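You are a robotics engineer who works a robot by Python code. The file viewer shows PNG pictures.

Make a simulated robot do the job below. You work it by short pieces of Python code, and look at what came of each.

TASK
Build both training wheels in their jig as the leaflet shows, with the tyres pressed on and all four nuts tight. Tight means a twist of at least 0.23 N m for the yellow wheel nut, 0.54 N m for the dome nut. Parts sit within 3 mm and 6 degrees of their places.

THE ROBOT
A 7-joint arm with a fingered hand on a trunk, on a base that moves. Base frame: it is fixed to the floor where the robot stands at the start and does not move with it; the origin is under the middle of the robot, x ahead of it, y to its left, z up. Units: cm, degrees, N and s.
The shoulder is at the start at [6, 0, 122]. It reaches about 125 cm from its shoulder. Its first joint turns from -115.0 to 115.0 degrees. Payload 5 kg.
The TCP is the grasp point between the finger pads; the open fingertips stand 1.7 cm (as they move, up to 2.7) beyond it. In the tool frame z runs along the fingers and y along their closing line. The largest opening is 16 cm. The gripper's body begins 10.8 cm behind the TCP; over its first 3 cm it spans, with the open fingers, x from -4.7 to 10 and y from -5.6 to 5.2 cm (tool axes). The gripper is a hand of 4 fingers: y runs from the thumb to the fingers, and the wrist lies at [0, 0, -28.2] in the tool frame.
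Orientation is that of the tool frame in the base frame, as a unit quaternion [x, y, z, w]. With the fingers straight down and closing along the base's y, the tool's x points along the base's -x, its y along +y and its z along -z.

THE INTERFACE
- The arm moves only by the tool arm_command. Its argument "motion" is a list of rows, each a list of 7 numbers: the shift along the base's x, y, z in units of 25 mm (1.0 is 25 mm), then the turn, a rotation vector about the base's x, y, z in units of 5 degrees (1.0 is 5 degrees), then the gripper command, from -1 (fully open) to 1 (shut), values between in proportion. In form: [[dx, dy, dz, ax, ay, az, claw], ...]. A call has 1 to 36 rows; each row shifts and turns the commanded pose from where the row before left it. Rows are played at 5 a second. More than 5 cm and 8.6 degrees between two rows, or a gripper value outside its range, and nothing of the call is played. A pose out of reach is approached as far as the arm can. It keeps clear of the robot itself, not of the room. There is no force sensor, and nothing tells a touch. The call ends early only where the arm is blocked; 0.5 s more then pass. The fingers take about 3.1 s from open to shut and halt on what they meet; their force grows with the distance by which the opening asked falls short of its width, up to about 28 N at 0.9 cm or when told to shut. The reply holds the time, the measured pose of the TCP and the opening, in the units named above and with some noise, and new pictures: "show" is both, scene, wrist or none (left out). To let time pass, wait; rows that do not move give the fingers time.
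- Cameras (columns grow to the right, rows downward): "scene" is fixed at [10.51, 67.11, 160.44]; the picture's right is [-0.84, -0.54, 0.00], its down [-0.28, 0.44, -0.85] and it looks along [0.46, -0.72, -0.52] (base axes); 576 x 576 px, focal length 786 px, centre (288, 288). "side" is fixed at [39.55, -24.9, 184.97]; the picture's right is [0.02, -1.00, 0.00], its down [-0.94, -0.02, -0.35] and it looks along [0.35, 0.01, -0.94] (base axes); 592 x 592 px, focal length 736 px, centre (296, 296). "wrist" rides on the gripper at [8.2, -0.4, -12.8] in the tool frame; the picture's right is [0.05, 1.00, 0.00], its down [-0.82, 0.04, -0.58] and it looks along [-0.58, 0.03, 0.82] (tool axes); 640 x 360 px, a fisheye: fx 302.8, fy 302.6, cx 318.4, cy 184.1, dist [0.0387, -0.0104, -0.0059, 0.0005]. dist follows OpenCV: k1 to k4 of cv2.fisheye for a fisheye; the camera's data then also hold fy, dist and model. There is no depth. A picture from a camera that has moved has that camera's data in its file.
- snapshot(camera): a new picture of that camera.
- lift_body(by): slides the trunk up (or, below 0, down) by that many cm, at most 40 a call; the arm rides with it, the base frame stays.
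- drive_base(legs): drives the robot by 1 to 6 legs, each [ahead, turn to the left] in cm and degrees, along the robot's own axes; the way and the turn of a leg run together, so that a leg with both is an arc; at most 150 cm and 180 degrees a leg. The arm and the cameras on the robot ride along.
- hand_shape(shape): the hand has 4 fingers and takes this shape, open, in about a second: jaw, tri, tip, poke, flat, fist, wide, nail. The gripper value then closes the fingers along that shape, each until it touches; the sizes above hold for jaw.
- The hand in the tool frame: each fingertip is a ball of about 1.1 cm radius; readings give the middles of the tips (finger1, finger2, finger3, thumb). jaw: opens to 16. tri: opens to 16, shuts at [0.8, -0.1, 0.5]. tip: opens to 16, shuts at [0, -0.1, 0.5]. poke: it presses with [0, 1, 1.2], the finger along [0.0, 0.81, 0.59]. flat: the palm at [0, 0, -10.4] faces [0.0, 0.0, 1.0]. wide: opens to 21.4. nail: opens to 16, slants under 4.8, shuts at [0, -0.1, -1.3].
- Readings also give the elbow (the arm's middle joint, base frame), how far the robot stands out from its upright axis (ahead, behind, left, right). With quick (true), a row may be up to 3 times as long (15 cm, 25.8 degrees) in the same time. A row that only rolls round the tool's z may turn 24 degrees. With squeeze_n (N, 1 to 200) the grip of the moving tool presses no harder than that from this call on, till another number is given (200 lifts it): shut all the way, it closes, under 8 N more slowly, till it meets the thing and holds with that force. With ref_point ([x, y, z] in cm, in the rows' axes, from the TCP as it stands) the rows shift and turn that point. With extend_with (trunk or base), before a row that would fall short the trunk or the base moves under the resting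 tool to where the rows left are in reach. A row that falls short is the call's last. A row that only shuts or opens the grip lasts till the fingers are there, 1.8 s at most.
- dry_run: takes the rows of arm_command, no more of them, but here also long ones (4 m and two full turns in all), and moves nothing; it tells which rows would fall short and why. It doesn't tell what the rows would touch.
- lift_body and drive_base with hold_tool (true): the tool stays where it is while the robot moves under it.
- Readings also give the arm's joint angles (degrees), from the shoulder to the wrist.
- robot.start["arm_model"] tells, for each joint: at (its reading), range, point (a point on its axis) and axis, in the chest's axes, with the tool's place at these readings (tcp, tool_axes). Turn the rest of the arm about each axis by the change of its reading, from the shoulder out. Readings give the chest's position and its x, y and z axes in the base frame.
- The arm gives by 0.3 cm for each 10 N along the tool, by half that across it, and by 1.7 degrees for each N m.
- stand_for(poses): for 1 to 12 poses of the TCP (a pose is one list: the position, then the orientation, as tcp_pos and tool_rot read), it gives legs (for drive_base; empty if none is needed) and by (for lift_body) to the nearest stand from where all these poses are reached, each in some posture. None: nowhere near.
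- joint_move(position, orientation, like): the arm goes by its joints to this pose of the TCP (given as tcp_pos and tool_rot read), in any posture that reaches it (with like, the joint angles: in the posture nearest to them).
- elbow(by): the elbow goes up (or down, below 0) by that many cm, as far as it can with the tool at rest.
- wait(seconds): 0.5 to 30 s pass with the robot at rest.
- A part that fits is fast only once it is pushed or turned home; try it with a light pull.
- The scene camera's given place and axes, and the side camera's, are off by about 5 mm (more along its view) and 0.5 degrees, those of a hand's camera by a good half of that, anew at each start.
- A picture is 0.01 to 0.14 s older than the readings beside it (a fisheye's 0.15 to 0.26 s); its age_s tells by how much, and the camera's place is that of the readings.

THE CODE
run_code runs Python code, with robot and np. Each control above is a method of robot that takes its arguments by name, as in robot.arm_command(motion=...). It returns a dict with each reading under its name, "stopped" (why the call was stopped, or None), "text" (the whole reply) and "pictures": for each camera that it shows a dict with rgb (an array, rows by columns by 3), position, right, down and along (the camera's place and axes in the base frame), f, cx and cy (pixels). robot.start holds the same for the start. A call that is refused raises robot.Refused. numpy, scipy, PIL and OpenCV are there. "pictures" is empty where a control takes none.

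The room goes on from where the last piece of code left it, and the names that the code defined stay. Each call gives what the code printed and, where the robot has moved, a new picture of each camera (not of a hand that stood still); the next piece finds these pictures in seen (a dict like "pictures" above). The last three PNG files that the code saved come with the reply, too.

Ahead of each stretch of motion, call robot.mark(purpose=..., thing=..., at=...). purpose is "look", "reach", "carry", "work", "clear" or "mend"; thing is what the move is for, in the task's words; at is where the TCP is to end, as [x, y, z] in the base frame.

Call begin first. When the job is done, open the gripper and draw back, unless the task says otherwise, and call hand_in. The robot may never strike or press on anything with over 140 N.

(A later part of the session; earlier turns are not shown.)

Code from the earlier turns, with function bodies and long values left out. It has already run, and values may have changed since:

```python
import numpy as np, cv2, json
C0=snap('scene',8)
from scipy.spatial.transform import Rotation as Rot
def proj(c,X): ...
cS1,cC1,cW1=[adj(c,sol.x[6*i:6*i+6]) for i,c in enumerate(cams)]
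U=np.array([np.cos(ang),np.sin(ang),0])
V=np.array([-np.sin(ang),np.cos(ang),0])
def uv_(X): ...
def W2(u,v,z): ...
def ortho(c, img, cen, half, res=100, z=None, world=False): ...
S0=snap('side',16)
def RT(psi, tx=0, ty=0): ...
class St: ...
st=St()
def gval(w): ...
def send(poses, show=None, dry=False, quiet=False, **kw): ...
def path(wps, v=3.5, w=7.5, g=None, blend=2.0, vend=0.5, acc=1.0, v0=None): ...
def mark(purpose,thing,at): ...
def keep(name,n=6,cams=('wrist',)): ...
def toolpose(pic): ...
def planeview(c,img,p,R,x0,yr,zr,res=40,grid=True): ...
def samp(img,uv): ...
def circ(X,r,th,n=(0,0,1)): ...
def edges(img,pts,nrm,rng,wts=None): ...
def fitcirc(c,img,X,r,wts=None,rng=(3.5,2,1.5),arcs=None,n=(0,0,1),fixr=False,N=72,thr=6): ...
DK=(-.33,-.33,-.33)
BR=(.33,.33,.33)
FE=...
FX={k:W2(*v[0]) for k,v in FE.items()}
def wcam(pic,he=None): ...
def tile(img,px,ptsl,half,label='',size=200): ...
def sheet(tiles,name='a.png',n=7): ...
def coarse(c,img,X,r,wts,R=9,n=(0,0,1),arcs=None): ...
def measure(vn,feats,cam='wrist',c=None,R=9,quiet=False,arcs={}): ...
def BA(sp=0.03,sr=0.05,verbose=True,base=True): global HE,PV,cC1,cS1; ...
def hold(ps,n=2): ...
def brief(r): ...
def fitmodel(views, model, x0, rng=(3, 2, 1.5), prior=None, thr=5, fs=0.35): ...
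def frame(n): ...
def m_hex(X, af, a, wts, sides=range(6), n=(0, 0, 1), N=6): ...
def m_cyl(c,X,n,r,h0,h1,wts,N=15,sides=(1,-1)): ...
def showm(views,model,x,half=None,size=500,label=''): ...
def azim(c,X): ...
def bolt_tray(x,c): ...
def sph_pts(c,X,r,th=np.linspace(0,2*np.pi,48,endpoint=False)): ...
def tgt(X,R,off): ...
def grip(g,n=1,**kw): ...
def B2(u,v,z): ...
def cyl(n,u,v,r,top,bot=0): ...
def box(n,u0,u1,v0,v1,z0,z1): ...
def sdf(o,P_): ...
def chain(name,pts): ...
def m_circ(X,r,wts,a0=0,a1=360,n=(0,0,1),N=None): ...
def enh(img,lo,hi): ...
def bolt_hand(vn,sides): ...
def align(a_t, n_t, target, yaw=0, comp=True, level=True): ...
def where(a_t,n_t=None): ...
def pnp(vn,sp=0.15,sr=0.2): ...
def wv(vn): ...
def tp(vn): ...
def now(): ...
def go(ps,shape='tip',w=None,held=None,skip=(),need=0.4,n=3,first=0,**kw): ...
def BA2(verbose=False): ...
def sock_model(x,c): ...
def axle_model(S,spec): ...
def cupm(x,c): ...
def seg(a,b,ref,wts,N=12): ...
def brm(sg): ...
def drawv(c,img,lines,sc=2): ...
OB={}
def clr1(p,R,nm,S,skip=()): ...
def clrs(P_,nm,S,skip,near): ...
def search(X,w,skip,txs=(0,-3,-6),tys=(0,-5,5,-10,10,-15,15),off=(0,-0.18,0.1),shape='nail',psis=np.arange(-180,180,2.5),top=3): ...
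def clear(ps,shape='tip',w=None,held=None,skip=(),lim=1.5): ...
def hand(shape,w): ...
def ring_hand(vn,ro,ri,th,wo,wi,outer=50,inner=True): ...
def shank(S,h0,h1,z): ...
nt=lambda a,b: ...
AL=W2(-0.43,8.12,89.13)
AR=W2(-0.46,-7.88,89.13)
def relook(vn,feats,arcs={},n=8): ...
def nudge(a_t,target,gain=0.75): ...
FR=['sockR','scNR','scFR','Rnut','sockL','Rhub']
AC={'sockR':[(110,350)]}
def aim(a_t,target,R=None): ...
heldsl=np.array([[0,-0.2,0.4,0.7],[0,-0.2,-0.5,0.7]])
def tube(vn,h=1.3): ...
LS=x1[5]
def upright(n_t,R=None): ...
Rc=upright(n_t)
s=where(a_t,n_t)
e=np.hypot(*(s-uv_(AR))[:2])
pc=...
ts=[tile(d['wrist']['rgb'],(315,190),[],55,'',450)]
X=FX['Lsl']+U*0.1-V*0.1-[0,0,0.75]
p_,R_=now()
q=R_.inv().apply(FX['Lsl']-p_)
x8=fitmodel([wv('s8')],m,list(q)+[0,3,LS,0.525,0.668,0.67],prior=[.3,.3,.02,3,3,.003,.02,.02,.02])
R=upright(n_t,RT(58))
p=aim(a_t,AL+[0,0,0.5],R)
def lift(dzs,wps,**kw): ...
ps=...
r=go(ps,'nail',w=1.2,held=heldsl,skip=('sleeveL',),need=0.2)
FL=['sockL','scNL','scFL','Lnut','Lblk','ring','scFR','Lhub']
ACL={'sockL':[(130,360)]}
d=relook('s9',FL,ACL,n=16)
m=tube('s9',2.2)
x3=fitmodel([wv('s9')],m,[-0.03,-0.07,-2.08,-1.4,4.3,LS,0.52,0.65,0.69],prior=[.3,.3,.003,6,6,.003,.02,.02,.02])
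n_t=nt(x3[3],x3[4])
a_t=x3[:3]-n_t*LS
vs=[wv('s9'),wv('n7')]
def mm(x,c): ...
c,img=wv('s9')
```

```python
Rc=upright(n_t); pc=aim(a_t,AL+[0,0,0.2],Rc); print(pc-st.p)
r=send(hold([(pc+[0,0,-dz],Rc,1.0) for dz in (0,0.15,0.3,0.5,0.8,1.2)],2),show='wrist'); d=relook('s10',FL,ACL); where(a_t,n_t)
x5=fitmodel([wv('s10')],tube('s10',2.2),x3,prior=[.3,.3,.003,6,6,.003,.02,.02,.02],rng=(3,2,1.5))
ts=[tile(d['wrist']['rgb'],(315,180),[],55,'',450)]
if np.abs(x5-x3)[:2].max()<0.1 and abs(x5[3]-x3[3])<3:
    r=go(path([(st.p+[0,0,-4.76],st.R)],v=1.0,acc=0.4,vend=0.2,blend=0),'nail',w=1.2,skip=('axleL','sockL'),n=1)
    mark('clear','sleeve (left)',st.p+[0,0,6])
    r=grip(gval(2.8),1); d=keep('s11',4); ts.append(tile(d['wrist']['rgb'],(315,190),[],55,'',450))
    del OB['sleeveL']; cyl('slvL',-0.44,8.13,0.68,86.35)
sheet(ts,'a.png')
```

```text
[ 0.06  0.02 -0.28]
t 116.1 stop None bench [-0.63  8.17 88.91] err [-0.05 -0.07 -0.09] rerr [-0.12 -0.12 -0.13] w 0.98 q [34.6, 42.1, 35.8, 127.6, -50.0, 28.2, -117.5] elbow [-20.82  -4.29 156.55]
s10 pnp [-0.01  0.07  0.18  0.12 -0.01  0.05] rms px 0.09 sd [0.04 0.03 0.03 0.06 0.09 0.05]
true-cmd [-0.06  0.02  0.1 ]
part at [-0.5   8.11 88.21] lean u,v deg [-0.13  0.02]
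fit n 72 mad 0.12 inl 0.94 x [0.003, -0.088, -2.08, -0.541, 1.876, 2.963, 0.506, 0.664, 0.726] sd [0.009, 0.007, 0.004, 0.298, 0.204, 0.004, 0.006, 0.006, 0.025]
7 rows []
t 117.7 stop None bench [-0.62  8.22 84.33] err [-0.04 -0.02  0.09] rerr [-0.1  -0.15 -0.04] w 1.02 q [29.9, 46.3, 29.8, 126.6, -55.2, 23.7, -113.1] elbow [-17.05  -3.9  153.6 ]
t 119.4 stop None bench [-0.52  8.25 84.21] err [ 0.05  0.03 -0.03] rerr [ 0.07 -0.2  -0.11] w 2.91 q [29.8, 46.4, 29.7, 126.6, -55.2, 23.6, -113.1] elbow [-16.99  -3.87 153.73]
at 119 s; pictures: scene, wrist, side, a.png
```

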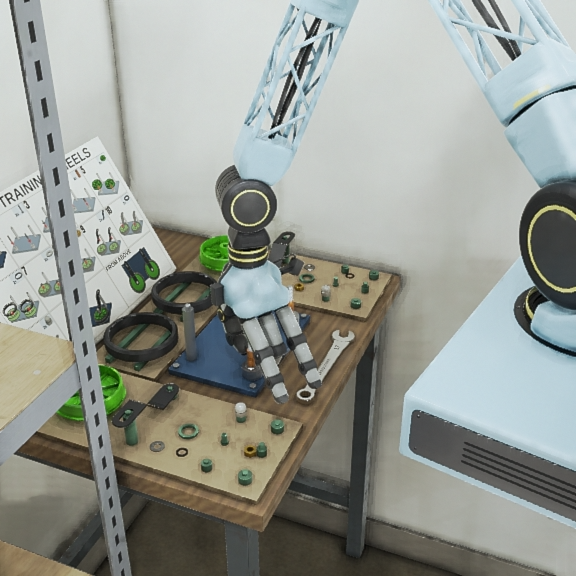

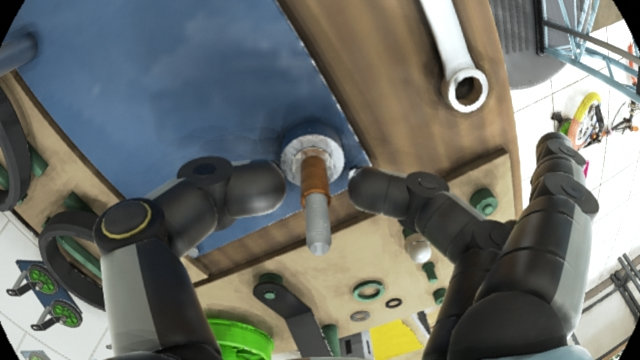

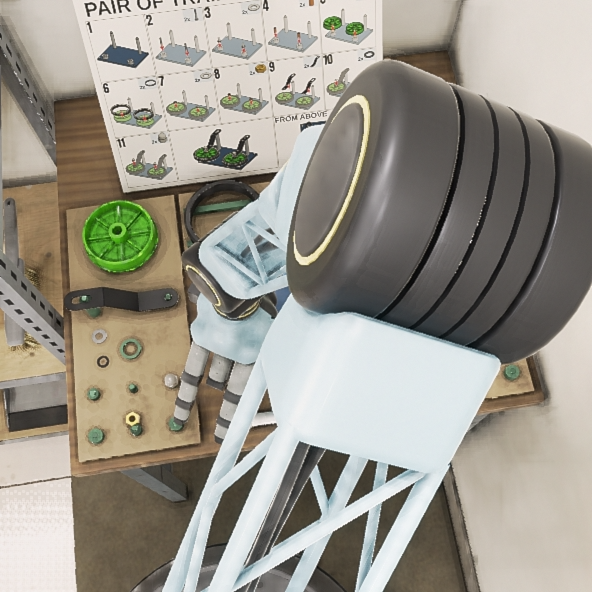

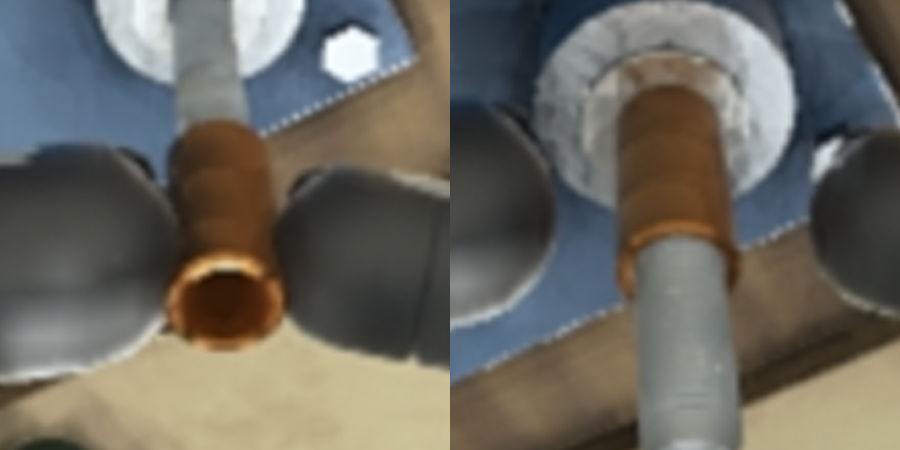

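```python
GR=(0.5,-0.6,0.7)
def wheelm(x,c):
    C=W2(x[0],x[1],0); az=azim(c,C+[0,0,83]); Z=lambda z:C+[0,0,z]
    return [m_circ(Z(x[2]),x[3],GR,az+110,az+250,N=30), m_circ(Z(x[4]),x[5],GR,az-60,az+60,N=30), m_circ(Z(x[2]),x[6],None,az-60,az+60,N=24), m_circ(Z(x[7]),0.71,(0,1,0),0,360,N=24), m_circ(Z(x[7]),x[8],(0,-1,0),az+110,az+250,N=14)]
vsR=[wv('h2'),(cS1,S0['rgb']),(cC1,C0['rgb'])]
xR=fitmodel(vsR,wheelm,[20.07,-23.87,84.6,5.3,82.2,5.55,4.95,85.1,1.3],rng=(4,3,2,1.5))
vsL=[wv('n0'),wv('n1'),(cS1,S0['rgb'])]
xL=fitmodel(vsL,wheelm,[20.05,24.12]+list(xR[2:]),rng=(3,2,1.5))
sheet(showm(vsR,wheelm,xR,size=480)+showm(vsL,wheelm,xL,size=480),'a.png',3)
def tyrem(x,c):
    C=W2(x[0],x[1],0); az=azim(c,C+[0,0,83]); Z=lambda z:C+[0,0,z]
    return [m_circ(Z(x[2]),x[4],BR,az+130,az+230,N=20), m_circ(Z(x[3]),x[4],BR,az-70,az+70,N=26), m_circ(Z(x[2]),x[5],DK,az-60,az+60,N=24), m_circ(Z(x[3]),x[5],DK,az+120,az+240,N=24)]
vs=[wv('n0'),(cS1,S0['rgb']),(cC1,C0['rgb'])]
tR=fitmodel(vs,tyrem,[20.7,-7.7,84.2,82.2,6.4,5.3],rng=(4,3,2,1.5)); ts=showm(vs,tyrem,tR,size=400)
vs=[wv('n7'),(cS1,S0['rgb']),(cC1,C0['rgb'])]
tL=fitmodel(vs,tyrem,[20.7,7.9]+list(tR[2:]),rng=(4,3,2,1.5)); ts+=showm(vs,tyrem,tL,size=400); sheet(ts,'b.png',3)
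```

```text
fit n 347 mad 0.19 inl 0.88 x [20.078, -23.901, 84.638, 5.068, 82.452, 5.531, 4.889, 85.075, 1.344] sd [0.021, 0.017, 0.028, 0.029, 0.051, 0.04, 0.027, 0.027, 0.019]
fit n 347 mad 0.20 inl 0.87 x [20.048, 24.124, 84.749, 4.978, 82.431, 5.464, 4.931, 85.104, 1.341] sd [0.022, 0.011, 0.023, 0.029, 0.055, 0.043, 0.024, 0.022, 0.017]
fit n 218 mad 0.25 inl 0.86 x [20.587, -7.678, 84.009, 82.175, 6.197, 5.274] sd [0.021, 0.019, 0.031, 0.034, 0.023, 0.021]
fit n 226 mad 0.26 inl 0.79 x [20.589, 7.913, 84.056, 82.187, 6.203, 5.276] sd [0.02, 0.013, 0.024, 0.026, 0.02, 0.02]
at 119 s; pictures: a.png, b.png
```

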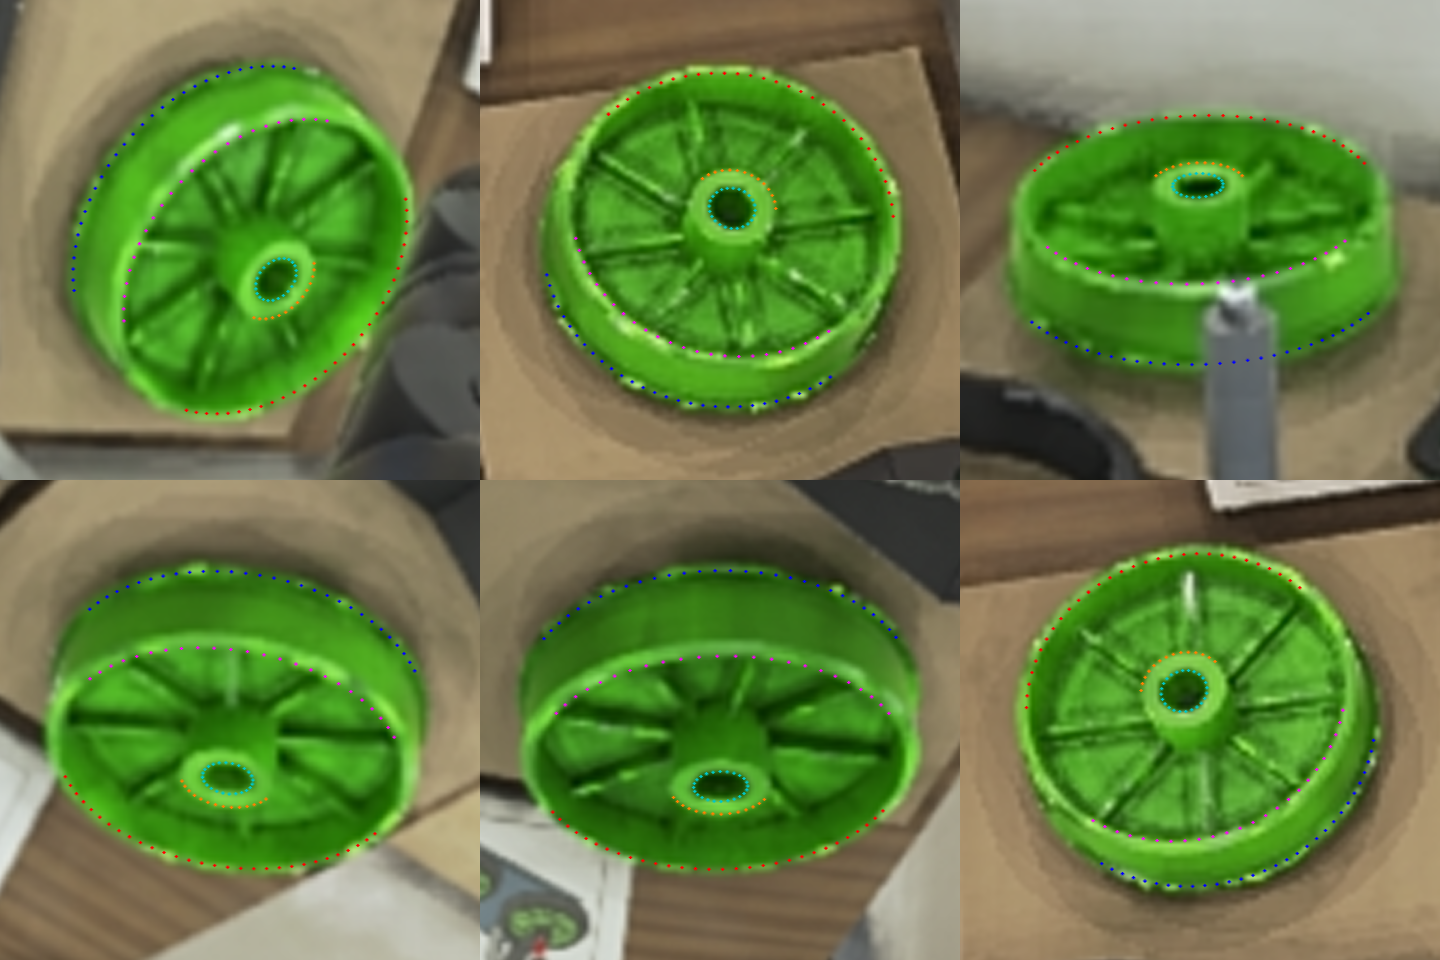

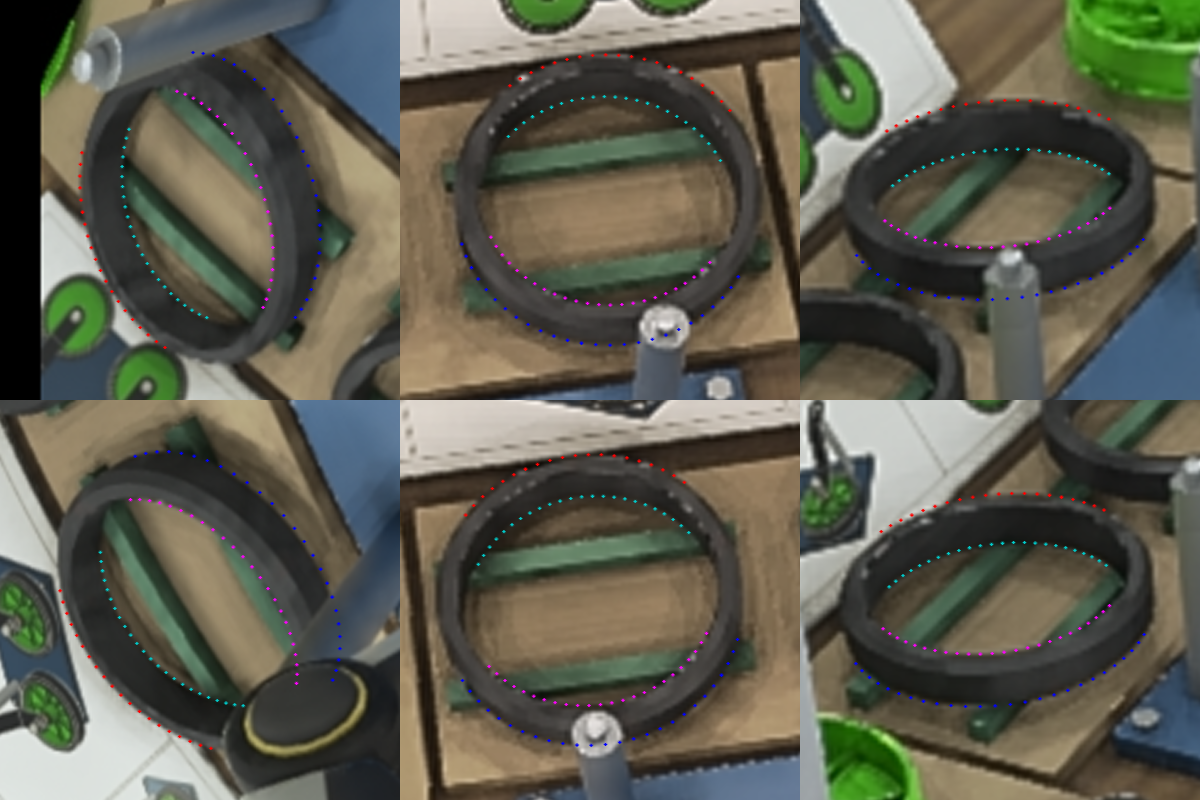

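```python
_hand3=hand
def hand(shape,w):
    if shape!='jaw': return _hand3(shape,w)
    fing=lambda x,w:[(x,3.5,-10.8,1.4),(x,5+w/4.6,-5,1.3),(x,w/2+2.6-0.1*w,-1.6,1.2),(x,w/2+1.05,0.6,1.1)]
    S=chain('thumb',[(0,-3.2,-10.8,1.5),(0,-5.3-w/4.6,-5,1.6),(0,-w/2-2.1+0.055*w,-1.6,1.35),(0,-w/2-1.3,0.45,1.25)])+chain('f2',fing(0,w))
    for x in (3,-3): S+=chain('f13',fing(x,w))
    for x in (-3,0,3):
        for y in (-3.6,0,3.6):
            for z in (-12.4,-14.7): S.append(('palm',np.array([x,y,z,2.1])))
    S+=chain('cam',[(5,0,-13.5,1),(8.8,-0.4,-13.2,1.6)]); S.append(('back',np.array([-5.3,-2.5,-15,1.3]))); S.append(('wrist',np.array([0,0,-28.2,6.3])))
    return [s[0] for s in S],np.array([s[1] for s in S])
def scan(X,w,skip,shape='jaw',off=(0,-0.1,0.5),psis=np.arange(-120,91,15),tx=0,ty=0):
    nm,S=hand(shape,w); near=[n for n in OB if sdf(OB[n],uv_(X)[None])[0]<17 and not n.startswith(('tray','table','jig'))]
    P_=np.array([uv_(tgt(X,R,off)+R.apply(S[:,:3])) for R in [RT(psi,tx,ty) for psi in psis]]); b,who=clrs(P_,nm,S,skip,near)
    print(' '.join('%d:%.1f%s'%(a,c,'('+w_[0]+')' if c<1 else '') for a,c,w_ in zip(psis,b,who)))
cyl('wheelL',20.05,24.12,5.5,84.8); cyl('wheelR',20.08,-23.9,5.5,84.8); cyl('tyreL',20.59,7.91,6.25,84.1); cyl('tyreR',20.59,-7.68,6.25,84.1)
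scan(W2(20.05,24.12,83.7),12.5,('wheelL',)); scan(W2(20.08,-23.9,83.7),12.5,('wheelR',))
cyl('asmL',-0.44,8.13,6.25,86.3); cyl('asmR',-0.45,-7.87,6.25,86.3)
scan(W2(-0.44,8.13,84.9),12.5,('asmL',)); scan(W2(-0.44,-7.87,84.9),12.5,('asmR',))
print('tyres'); scan(W2(20.59,7.91,83.3),14,('tyreL','wheelL','wheelR')); scan(W2(20.59,-7.68,83.3),14,('tyreR','wheelL','wheelR'))
scan(W2(20.59,7.91,83.3),14,('tyreL','tyreR','wheelL','wheelR')); scan(W2(20.59,-7.68,83.3),14,('tyreR','tyreL','wheelL','wheelR'))
scan(W2(-0.44,8.13,84.9),14,('asmL',)); scan(W2(-0.44,-7.87,84.9),14,('asmR',))
del OB['asmL'],OB['asmR']
```

```text
-120:1.2 -105:0.4(brM7L) -90:0.4(brM4L) -75:0.9(shelf) -60:1.7 -45:1.9 -30:1.3 -15:1.3 0:1.2 15:1.3 30:1.3 45:0.4(brHiL) 60:-0.1(brM6L) 75:0.1(brM2L) 90:0.3(brHiL)
-120:1.8 -105:0.9(brM1R) -90:0.5(brM4R) -75:0.5(brM7R) -60:1.2 -45:1.8 -30:0.9(tyreR) -15:1.0(tyreR) 0:1.1 15:0.8(tyreR) 30:1.0 45:1.1 60:0.2(brM2R) 75:-0.1(brM5R) 90:0.2(wall)
-120:0.8(postL) -105:0.5(postL) -90:0.9(postL) -75:0.5(postL) -60:0.8(postL) -45:2.5 -30:2.6 -15:1.3 0:0.9(asmR) 15:1.4 30:1.3 45:1.2 60:2.4 75:1.4 90:0.5(postL)
-120:0.8(postR) -105:0.5(postR) -90:0.9(postR) -75:0.5(postR) -60:0.8(postR) -45:1.7 -30:0.6(asmL) -15:0.5(asmL) 0:1.0(asmL) 15:0.5(asmL) 30:0.6(asmL) 45:1.7 60:2.4 75:1.4 90:0.5(postR)
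tyres
-120:0.0(leaflet) -105:-0.1(leaflet) -90:-0.9(postL) -75:-0.1(leaflet) -60:0.0(leaflet) -45:0.6(leaflet) -30:1.6 -15:0.4(tyreR) 0:-0.2(tyreR) 15:0.4(tyreR) 30:1.8 45:0.4(scFL) 60:-0.5(postL) 75:-0.8(postL) 90:-0.6(postL)
-120:0.0(leaflet) -105:-0.1(leaflet) -90:-0.9(postR) -75:-0.1(leaflet) -60:0.0(leaflet) -45:0.6(leaflet) -30:-0.2(tyreL) -15:-0.4(tyreL) 0:0.0(tyreL) 15:-0.4(tyreL) 30:-0.2(tyreL) 45:1.1 60:-0.2(postR) 75:-1.0(postR) 90:-0.6(postR)
-120:0.0(leaflet) -105:-0.1(leaflet) -90:-0.9(postL) -75:-0.1(leaflet) -60:0.0(leaflet) -45:0.6(leaflet) -30:1.6 -15:3.1 0:3.2 15:3.8 30:1.8 45:0.4(scFL) 60:-0.5(postL) 75:-0.8(postL) 90:-0.6(postL)
-120:0.0(leaflet) -105:-0.1(leaflet) -90:-0.9(postR) -75:-0.1(leaflet) -60:0.0(leaflet) -45:0.6(leaflet) -30:1.6 -15:3.1 0:3.2 15:3.7 30:3.4 45:1.8 60:-0.2(postR) 75:-1.0(postR) 90:-0.6(postR)
-120:0.6(postL) -105:0.2(postL) -90:0.5(postL) -75:0.2(postL) -60:0.6(postL) -45:2.5 -30:2.2 -15:0.8(asmR) 0:0.2(asmR) 15:0.8(asmR) 30:0.6(domeL) 45:0.8(domeL) 60:2.4 75:1.1 90:0.2(postL)
-120:0.6(postR) -105:0.2(postR) -90:0.5(postR) -75:0.2(postR) -60:0.6(postR) -45:1.4 -30:0.1(asmL) -15:-0.1(asmL) 0:0.3(asmL) 15:-0.1(asmL) 30:0.1(asmL) 45:1.4 60:2.4 75:1.1 90:0.2(postR)
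at 119 s; pictures: none, as the robot has not moved
```

```python
R=RT(20); JP=np.array([0,-0.1,0.5]); WL=W2(20.05,24.12,83.85); p=aim(JP,WL,R)
mark('reach','wheel (left)',p)
ps=path([(st.p+[0,0,7],st.R),(W2(6,17,97),RT(42)),(p+[0,0,11.5]-V*1.0,R)],v=4,acc=0.9,vend=0.5,blend=2)
r=go(ps,'nail',skip=('slvL',),need=0.4,n=0)
print('open',clear([(st.p,st.R,-1)],'jaw'))
r=robot.hand_shape(shape='jaw'); st.last=r; st.g=-1.0
ps=path([(p+[0,0,5],R),(p,R)],v=2.0,acc=0.6,vend=0.3,blend=1,g=gval(12.3))
r=go(ps,'jaw',w=13,skip=('wheelL',),need=0.4); print(r['fingertips'])
d=relook('w1',['Lhub','Lw1','Lblk','scFL','Lnut'],n=8)
p_,R_=now(); print('hub in tool',R_.inv().apply(FX['Lhub']-p_))
```

```text
13 rows [((-2.09, 'idle', 12), 'shelf'), ((0.84, 'f2', 0), 'axleL'), ((1.41, 'thumb', 0), 'sockL')]
Traceback (most recent call last):
  File "code63", line 5, in <module>
    r=go(ps,'nail',skip=('slvL',),need=0.4,n=0)
  File "code26", line 5, in go
    assert not bad,bad
           ^^^^^^^
AssertionError: [((-2.09, 'idle', 12), 'shelf')]
at 119 s; pictures: none, as the robot has not moved
```

```python
ps=path([(st.p+[0,0,7],st.R),(W2(5,13,96.5),RT(45)),(W2(13,19,96.5),RT(30))],v=4,acc=0.9,vend=0.6,blend=2)
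r=go(ps,'nail',skip=('slvL',),need=0.4,n=0)
cl=clear([(st.p,st.R,-1)],'jaw'); print('open',cl); assert not cl or cl[0][0][0]>0.5
r=robot.hand_shape(shape='jaw'); st.last=r; st.g=-1.0
ps=path([(p+[0,0,7],R),(p,R)],v=2.4,acc=0.6,vend=0.3,blend=2,g=gval(12.3))
r=go(ps,'jaw',w=13,skip=('wheelL',),need=0.4); print(r['fingertips'])
d=relook('w1',['Lhub','Lw1','Lblk','scFL','Lnut'],n=8)
p_,R_=now(); print('hub in tool',R_.inv().apply(FX['Lhub']-p_))
```

```text
11 rows [((0.84, 'f2', 0), 'axleL'), ((1.41, 'thumb', 0), 'sockL')]
t 122.0 stop None bench [13.11 19.08 96.38] err [ 0.09  0.09 -0.12] rerr [ 0.01  0.38 -0.1 ] w 2.91 q [17.5, 40.3, 35.5, 111.5, -35.6, 40.1, -90.6] elbow [-15.73   5.51 157.75]
open []
11 rows [((1.44, 'f13', 6), 'shelf')]
t 125.9 stop None bench [20.1  24.18 84.15] err [ 0.1   0.02 -0.18] rerr [0.21 0.04 0.37] w 12.36 q [5.6, 54.8, 27.4, 99.2, -39.5, 36.0, -76.2] elbow [ -6.18   9.61 147.72]
[[3.0, 7.2, 0.62], [0.04, 7.23, 0.73], [-2.92, 7.18, 0.58], [-0.06, -7.43, 0.34]]
w1 pnp [ 0.03 -0.05  0.   -0.02 -0.01 -0.01] rms px 0.01 sd [0.09 0.07 0.13 0.19 0.19 0.2 ]
true-cmd [ 0.13 -0.04 -0.18]
hub in tool [ 0.07  0.03 -0.95]
at 126 s; pictures: scene, wrist, side
```

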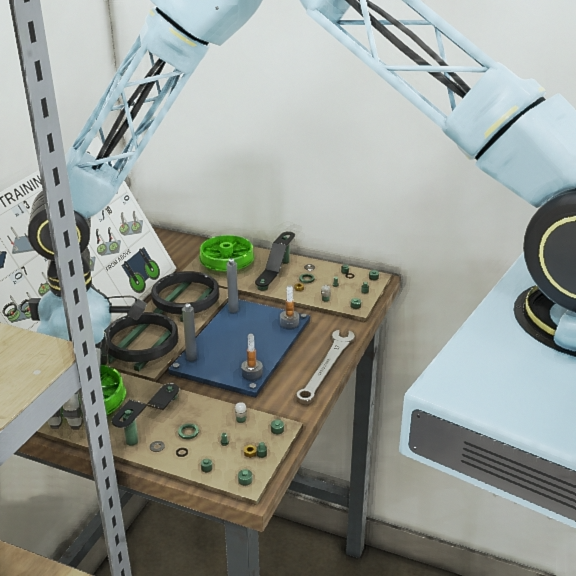

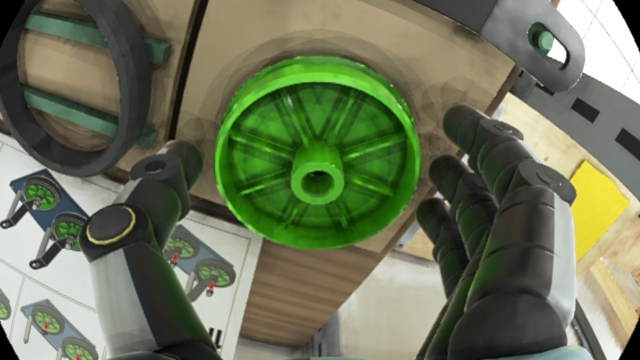

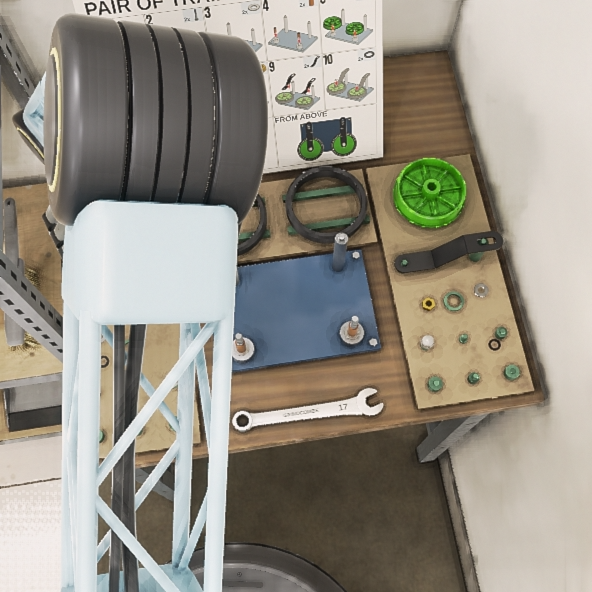

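```python
WD=dict(rt=5.2,dt=0.42,rb=5.5,db=2.65,ri=4.9,rh=0.71,ro=1.34)
def wheel_hand(vn,free=False,wo=(0.5,-0.6,0.7)):
    p,R=tp(vn)
    def m(x,c):
        C=p+R.apply(x[:3]); n=R.apply(nt(x[3],x[4])); az=azim(c,C); w=dict(WD)
        if free: w.update(dict(zip(['rt','dt','rb','db','ri','rh','ro'],x[5:])))
        return [m_circ(C-n*w['dt'],w['rt'],wo,az+125,az+235,n,N=30), m_circ(C-n*w['db'],w['rb'],wo,az-55,az+55,n,N=30), m_circ(C-n*w['dt'],w['ri'],(0,1,0),az-55,az+55,n,N=30), m_circ(C,w['rh'],(0,1,0),0,360,n,N=36), m_circ(C,w['ro'],(0,-1,0),az+100,az+260,n,N=20)]
    return m
m=wheel_hand('w1',True); xw=fitmodel([wv('w1')],m,[0.07,0.03,-0.95,0,0]+list(WD.values()),prior=[.2,.2,.05,.1,.1,.2,.1,.2,.1,.2,.1,.1],rng=(4,2,1.5))
WD=dict(zip(WD,xw[5:])); ts=showm([wv('w1')],m,xw,size=600)
r=grip(1.0,2,squeeze_n=10); print(r['fingertips']); assert 9.5<r['width']<11
mark('carry','wheel (left)',AL-[0,0,3.6])
r=send(hold([(st.p+[0,0,dz],st.R,1.0) for dz in (0.3,0.9,1.7,2.7,3.7,4.5)],2),show='wrist'); d=keep('w2',8); print(r['fingertips'])
m=wheel_hand('w2'); x2=fitmodel([wv('w2')],m,xw[:5],rng=(5,3,2,1.5)); ts+=showm([wv('w2')],m,x2,size=600); sheet(ts,'a.png')
```

```text
fit n 136 mad 0.19 inl 0.84 x [0.071, 0.026, -0.95, -0.051, -0.035, 5.086, 0.436, 5.536, 3.263, 4.904, 0.804, 1.269] sd [0.046, 0.005, 0.065, 0.166, 0.124, 0.057, 0.048, 0.034, 0.109, 0.029, 0.007, 0.011]
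t 127.8 stop None bench [20.07 24.23 84.16] err [ 0.06  0.07 -0.17] rerr [0.21 0.05 0.38] w 9.46 q [5.6, 54.8, 27.4, 99.2, -39.5, 36.0, -76.2] elbow [ -6.18   9.61 147.72]
[[2.95, 5.21, 0.58], [0.07, 6.28, 0.62], [-3.03, 5.41, 0.58], [0.06, -6.62, 0.41]]
Traceback (most recent call last):
  File "code65", line 12, in <module>
    r=grip(1.0,2,squeeze_n=10); print(r['fingertips']); assert 9.5<r['width']<11
                                                               ^^^^^^^^^^^^^^^^^
AssertionError
at 128 s; pictures: scene, wrist, side
```

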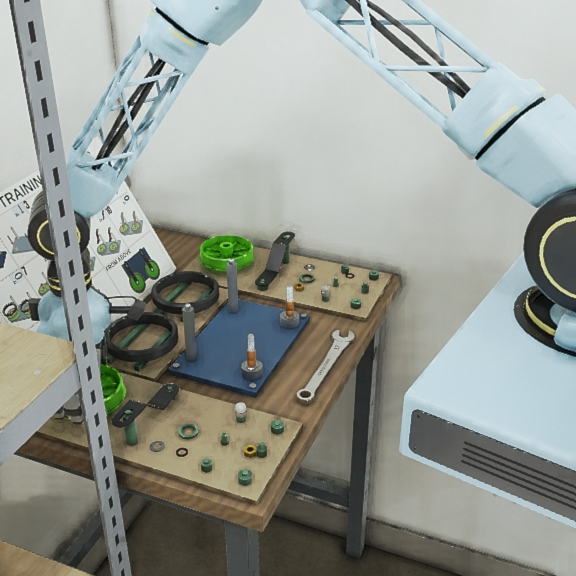

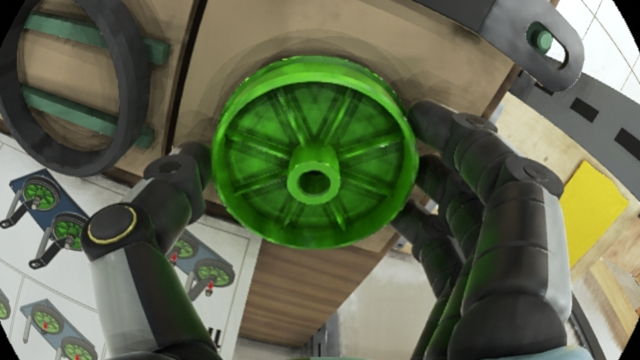

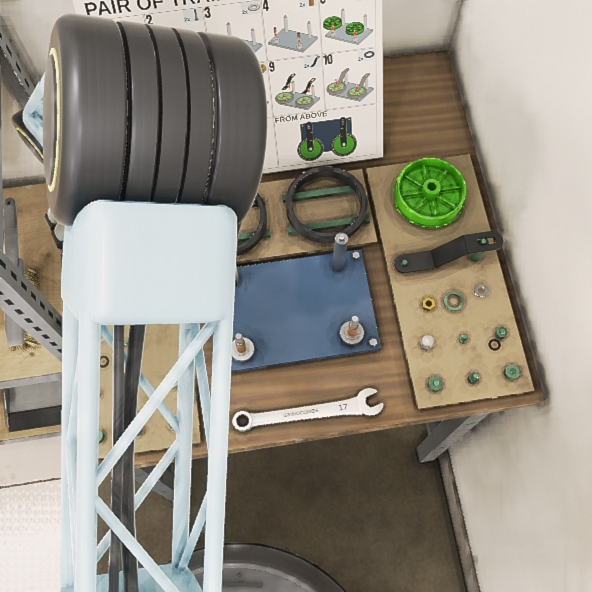

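```python
mark('carry','wheel (left)',AL-[0,0,3.6])
r=send(hold([(st.p+[0,0,dz],st.R,1.0) for dz in (0.3,0.9,1.7,2.7,3.9,5.2,6.2)],2),show='wrist'); d=keep('w2',8); print(r['fingertips'])
m=wheel_hand('w2'); x2=fitmodel([wv('w2')],m,xw[:5],rng=(5,3,2,1.5)); ts+=showm([wv('w2')],m,x2,size=600); sheet(ts,'a.png')
```

```text
t 129.8 stop None bench [20.04 24.13 90.39] err [ 0.05 -0.04 -0.14] rerr [0.18 0.01 0.29] w 9.08 q [7.8, 49.7, 30.5, 100.3, -36.6, 40.3, -78.3] elbow [ -8.75   8.9  151.41]
[[3.0, 5.09, 0.66], [0.0, 5.98, 0.59], [-2.96, 5.28, 0.58], [0.02, -6.29, 0.39]]
fit n 131 mad 0.19 inl 0.81 x [0.038, -0.106, -0.981, -0.167, 0.3] sd [0.006, 0.005, 0.012, 0.139, 0.195]
at 130 s; pictures: scene, wrist, side, a.png
```

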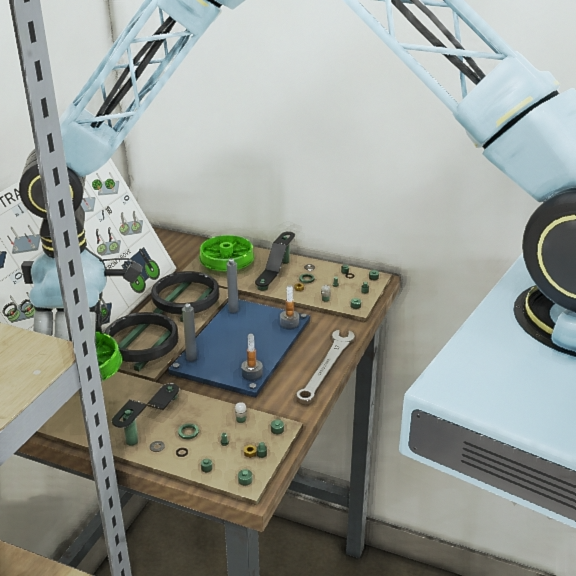

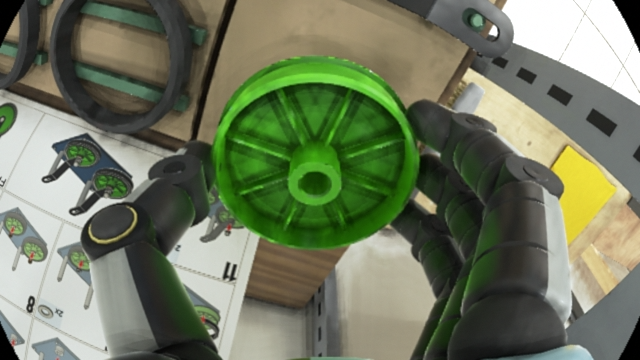

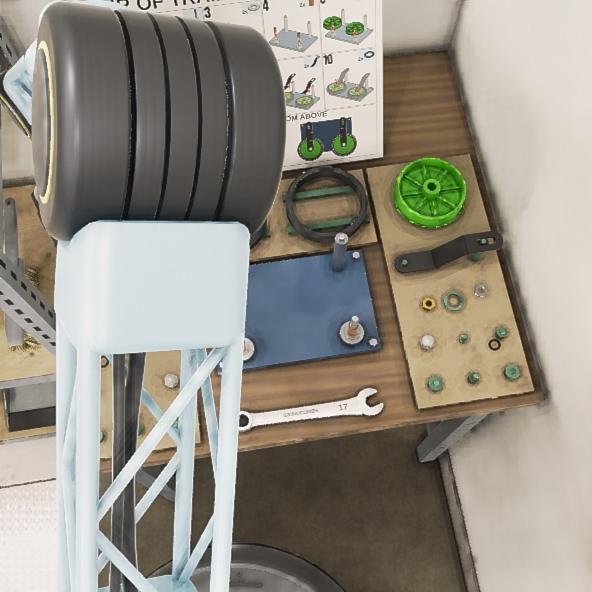

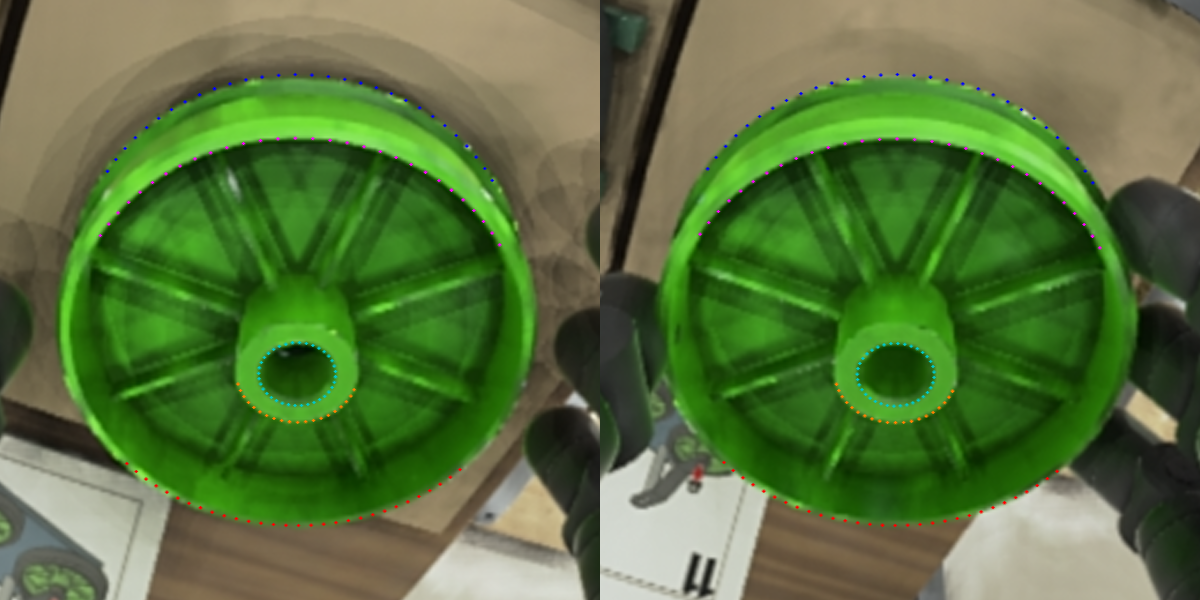

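```python
del OB['wheelL']; FE_gone=['Lhub','Lsl','Rsl','Lw2','Rw2']
n_t=nt(x2[3],x2[4]); a_t=x2[:3]-n_t*2.9
th=np.linspace(0,6.28,40); heldwh=np.array([[5*np.cos(t),5*np.sin(t),z,0.55] for t in th for z in (-0.2,1.5)])
R=upright(n_t,RT(20)); SLt=W2(-0.44,8.13,86.35); p=aim(a_t,SLt+[0,0,0.35],R)
ps=path([(st.p+[0,0,4.6]-U*2-V*1.5,R),(p*[1,1,0]+[0,0,95.3]+U*2.5+V*2,R),(p+[0,0,4.8],R),(p,R)],v=3,acc=0.6,vend=0.25,blend=1.2)
r=go(ps,'jaw',w=10.4,held=heldwh,need=0.3)
FE['sockR'][1]=1.72
d=keep('w3',12); ts=measure('w3',['sockR','scFL','scFR','scNR','ring','Lblk','Lnut','Lw1','Rnut']); d['fix']=pnp('w3'); print('true-cmd',now()[0]-st.p)
m=wheel_hand('w3',wo=(0.3,-0.6,0.8)); x3=fitmodel([wv('w3')],m,x2,rng=(3,2,1.5)); where(x3[:3]-nt(x3[3],x3[4])*2.9,nt(x3[3],x3[4]))
c,img=wv('w3'); sheet([tile(img,(315,175),[],35,'',500),tile(img,(315,175),[proj(c,circ(AL,0.41,np.linspace(0,6.28,40)))],35,'',500)],'a.png')
```

```text
16 rows [((1.22, 'thumb', 7), 'pinL')]
t 133.7 stop None bench [-0.39  8.18 88.65] err [ 0.07 -0.02  0.05] rerr [-0.16  0.12 -0.03] w 9.07 q [23.2, 38.3, 23.3, 129.0, -43.5, 20.6, -83.5] elbow [-18.62   1.99 158.69]
w3 sockR d [ 0.07 -0.04] r 1.712 mad 0.06 inl 0.86 
w3 scFL d [0.4 0.3] r 0.481 mad 0.29 inl 0.56 
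w3 scFR d [ 0.09 -0.04] r 0.542 mad 0.12 inl 1.00 
w3 scNR d [ 0.05 -0.04] r 0.527 mad 0.21 inl 1.00 
w3 Lblk d [0.23 0.42] r 1.425 mad 0.07 inl 0.21 BAD
w3 Lnut d [0.03 0.02] r 0.467 mad 0.06 inl 1.00 
w3 Rnut d [ 0.07 -0.03] r 0.482 mad 0.07 inl 1.00 
w3 pnp [ 0.01  0.01 -0.03 -0.06  0.14 -0.04] rms px 0.86 sd [0.05 0.06 0.03 0.11 0.14 0.04]
true-cmd [ 0.06 -0.03 -0.01]
fit n 109 mad 0.30 inl 0.75 x [0.022, -0.111, -0.964, 0.264, 0.247] sd [0.007, 0.007, 0.015, 0.169, 0.24]
part at [-0.38  8.06 86.66] lean u,v deg [-0.09 -0.02]
at 134 s; pictures: scene, wrist, side, a.png
```

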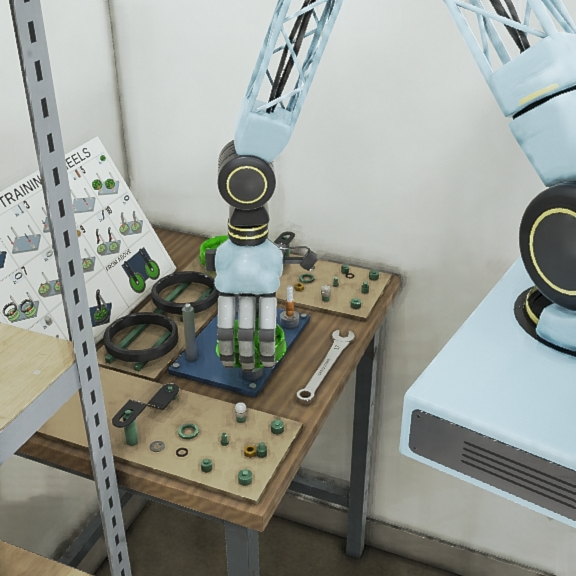

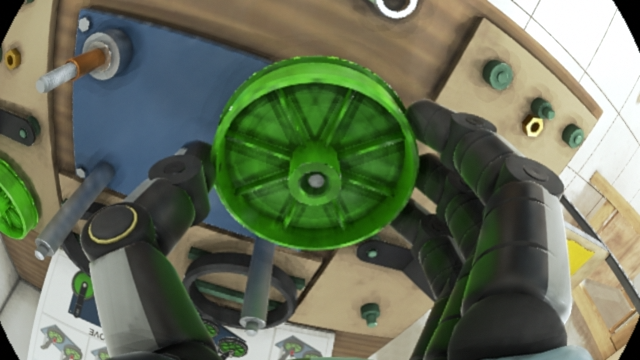

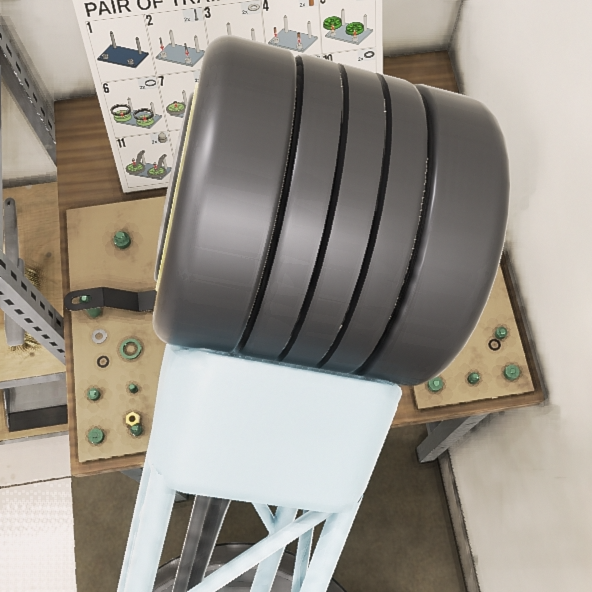

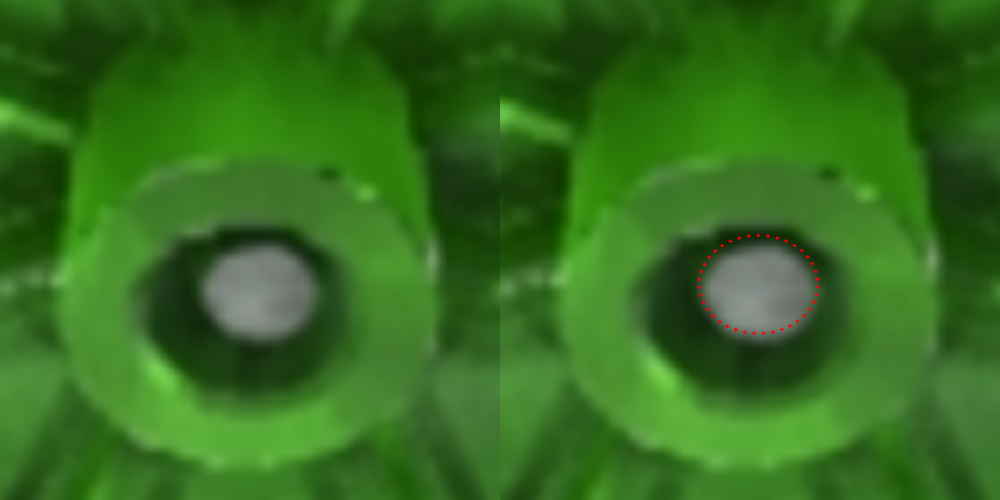

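```python
p1=st.p+st.R.apply([0,0.05,0])
r=send(hold([(p1+[0,0,-dz],st.R,1.0) for dz in (0.1,0.25,0.4,0.6,0.9,1.2)],2),show='wrist')
FW=['sockR','scFR','scNR','Lnut','Rnut']
d=relook('w4',FW); m=wheel_hand('w4',wo=(0.3,-0.6,0.8)); x4=fitmodel([wv('w4')],m,x3,rng=(4,3,2,1.5)); where(x4[:3]-nt(x4[3],x4[4])*2.9,nt(x4[3],x4[4]))
ts=[tile(d['wrist']['rgb'],(315,175),[],45,'',450)]
if abs(x4[2]-x3[2])<0.12 and now()[0][2]-st.p[2]<0.15:
    r=send(hold([(st.p+[0,0,-dz],st.R,1.0) for dz in (0.4,0.9,1.4,1.8,2.0,2.15)],2),show='wrist')
    d=relook('w5',FW); m=wheel_hand('w5',wo=(0.3,-0.6,0.8)); x5=fitmodel([wv('w5')],m,x3,rng=(4,3,2,1.5)); where(x5[:3]-nt(x5[3],x5[4])*2.9,nt(x5[3],x5[4]))
    ts.append(tile(d['wrist']['rgb'],(315,185),[],45,'',450))
sheet(ts,'a.png')
```

```text
t 135.4 stop None bench [-0.53  8.18 87.52] err [-0.04 -0.09  0.12] rerr [-0.27  0.11 -0.16] w 9.07 q [21.9, 39.5, 21.7, 128.8, -44.7, 19.3, -82.4] elbow [-17.69   2.12 158.16]
w4 pnp [ 0.09  0.01 -0.12  0.02  0.06  0.08] rms px 0.03 sd [0.04 0.07 0.02 0.13 0.11 0.05]
true-cmd [ 0.03 -0.07  0.01]
fit n 117 mad 0.31 inl 0.72 x [0.027, -0.101, -0.986, 0.651, 0.816] sd [0.007, 0.007, 0.016, 0.166, 0.265]
part at [-0.41  8.06 85.49] lean u,v deg [-0.73  0.42]
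t 137.1 stop None bench [-0.46  8.25 85.42] err [ 0.01 -0.    0.17] rerr [-0.14  0.15 -0.03] w 9.07 q [19.6, 41.6, 18.9, 128.3, -46.4, 17.1, -80.6] elbow [-15.82   2.63 156.82]
w5 pnp [ 0.1  -0.04 -0.03 -0.   -0.01 -0.02] rms px 0.02 sd [0.03 0.07 0.02 0.13 0.11 0.05]
true-cmd [ 0.12 -0.05  0.14]
fit n 110 mad 0.26 inl 0.77 x [0.032, -0.105, -0.983, 0.392, 0.292] sd [0.007, 0.006, 0.017, 0.169, 0.197]
part at [-0.34  8.08 83.47] lean u,v deg [-0.36 -0.08]
at 137 s; pictures: scene, wrist, side, a.png
```

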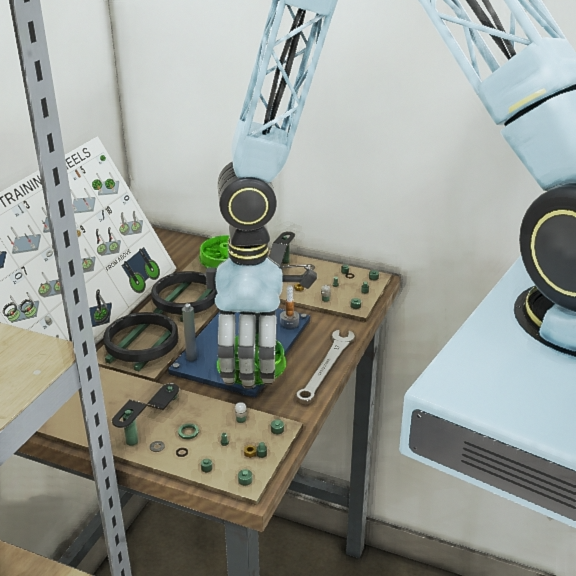

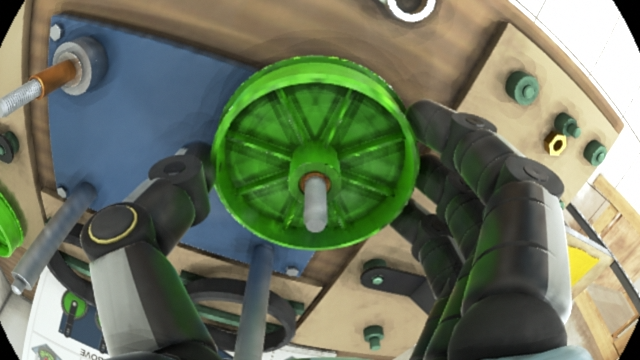

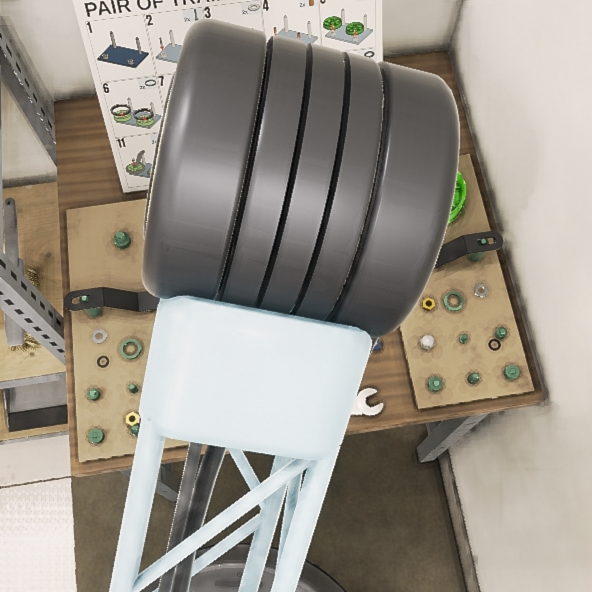

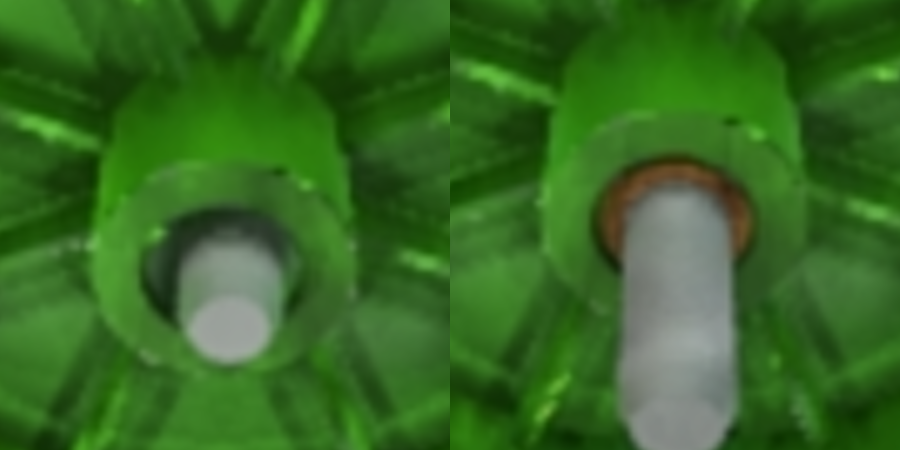

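```python
mark('clear','wheel (left)',st.p+[0,0,7])
r=grip(gval(12.3),1); d=keep('w6',4)
cyl('asmL',-0.44,8.13,5.5,86.0); del OB['slvL']
R=RT(-45); WR=W2(20.08,-23.9,83.95); p=aim(JP,WR,R)
mark('reach','wheel (right)',p)
ps=path([(st.p+[0,0,7],st.R),(W2(4,2,96),RT(5)),(W2(16,-18,96),RT(-40)),(p+[0,0,6],R),(p,R)],v=4.2,acc=0.9,vend=0.25,blend=2)
r=go(ps,'jaw',w=12.4,skip=('wheelR','asmL'),need=0.4)
d=relook('w7',['Rhub','Rw1','Rnut','scFR'],n=8)
m=wheel_hand('w7'); x7=fitmodel([wv('w7')],m,[0.0,-0.1,-0.75,0,0],rng=(6,4,2,1.5)); p_,R_=now(); print('hub in tool by map',R_.inv().apply(FX['Rhub']-p_))
```

```text
t 138.8 stop None bench [-0.45  8.25 85.4 ] err [ 0.02 -0.    0.15] rerr [-0.15  0.14 -0.03] w 12.29 q [19.5, 41.6, 18.9, 128.2, -46.4, 17.1, -80.6] elbow [-15.82   2.63 156.82]
18 rows []
t 143.1 stop None bench [ 20.   -23.99  84.38] err [-0.12 -0.14 -0.05] rerr [-0.    0.02  0.03] w 12.31 q [31.7, 61.9, 16.6, 75.3, -20.6, 45.8, -64.7] elbow [-13.2  -10.38 141.79]
w7 pnp [ 0.   -0.04  0.1   0.01 -0.03 -0.14] rms px 0.03 sd [0.07 0.04 0.04 0.18 0.18 0.12]
true-cmd [-0.12 -0.2   0.05]
fit n 127 mad 0.25 inl 0.83 x [0.118, 0.176, -0.84, -0.718, 0.081] sd [0.006, 0.005, 0.014, 0.15, 0.218]
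hub in tool by map [ 0.06  0.18 -0.62]
at 143 s; pictures: scene, wrist, side
```

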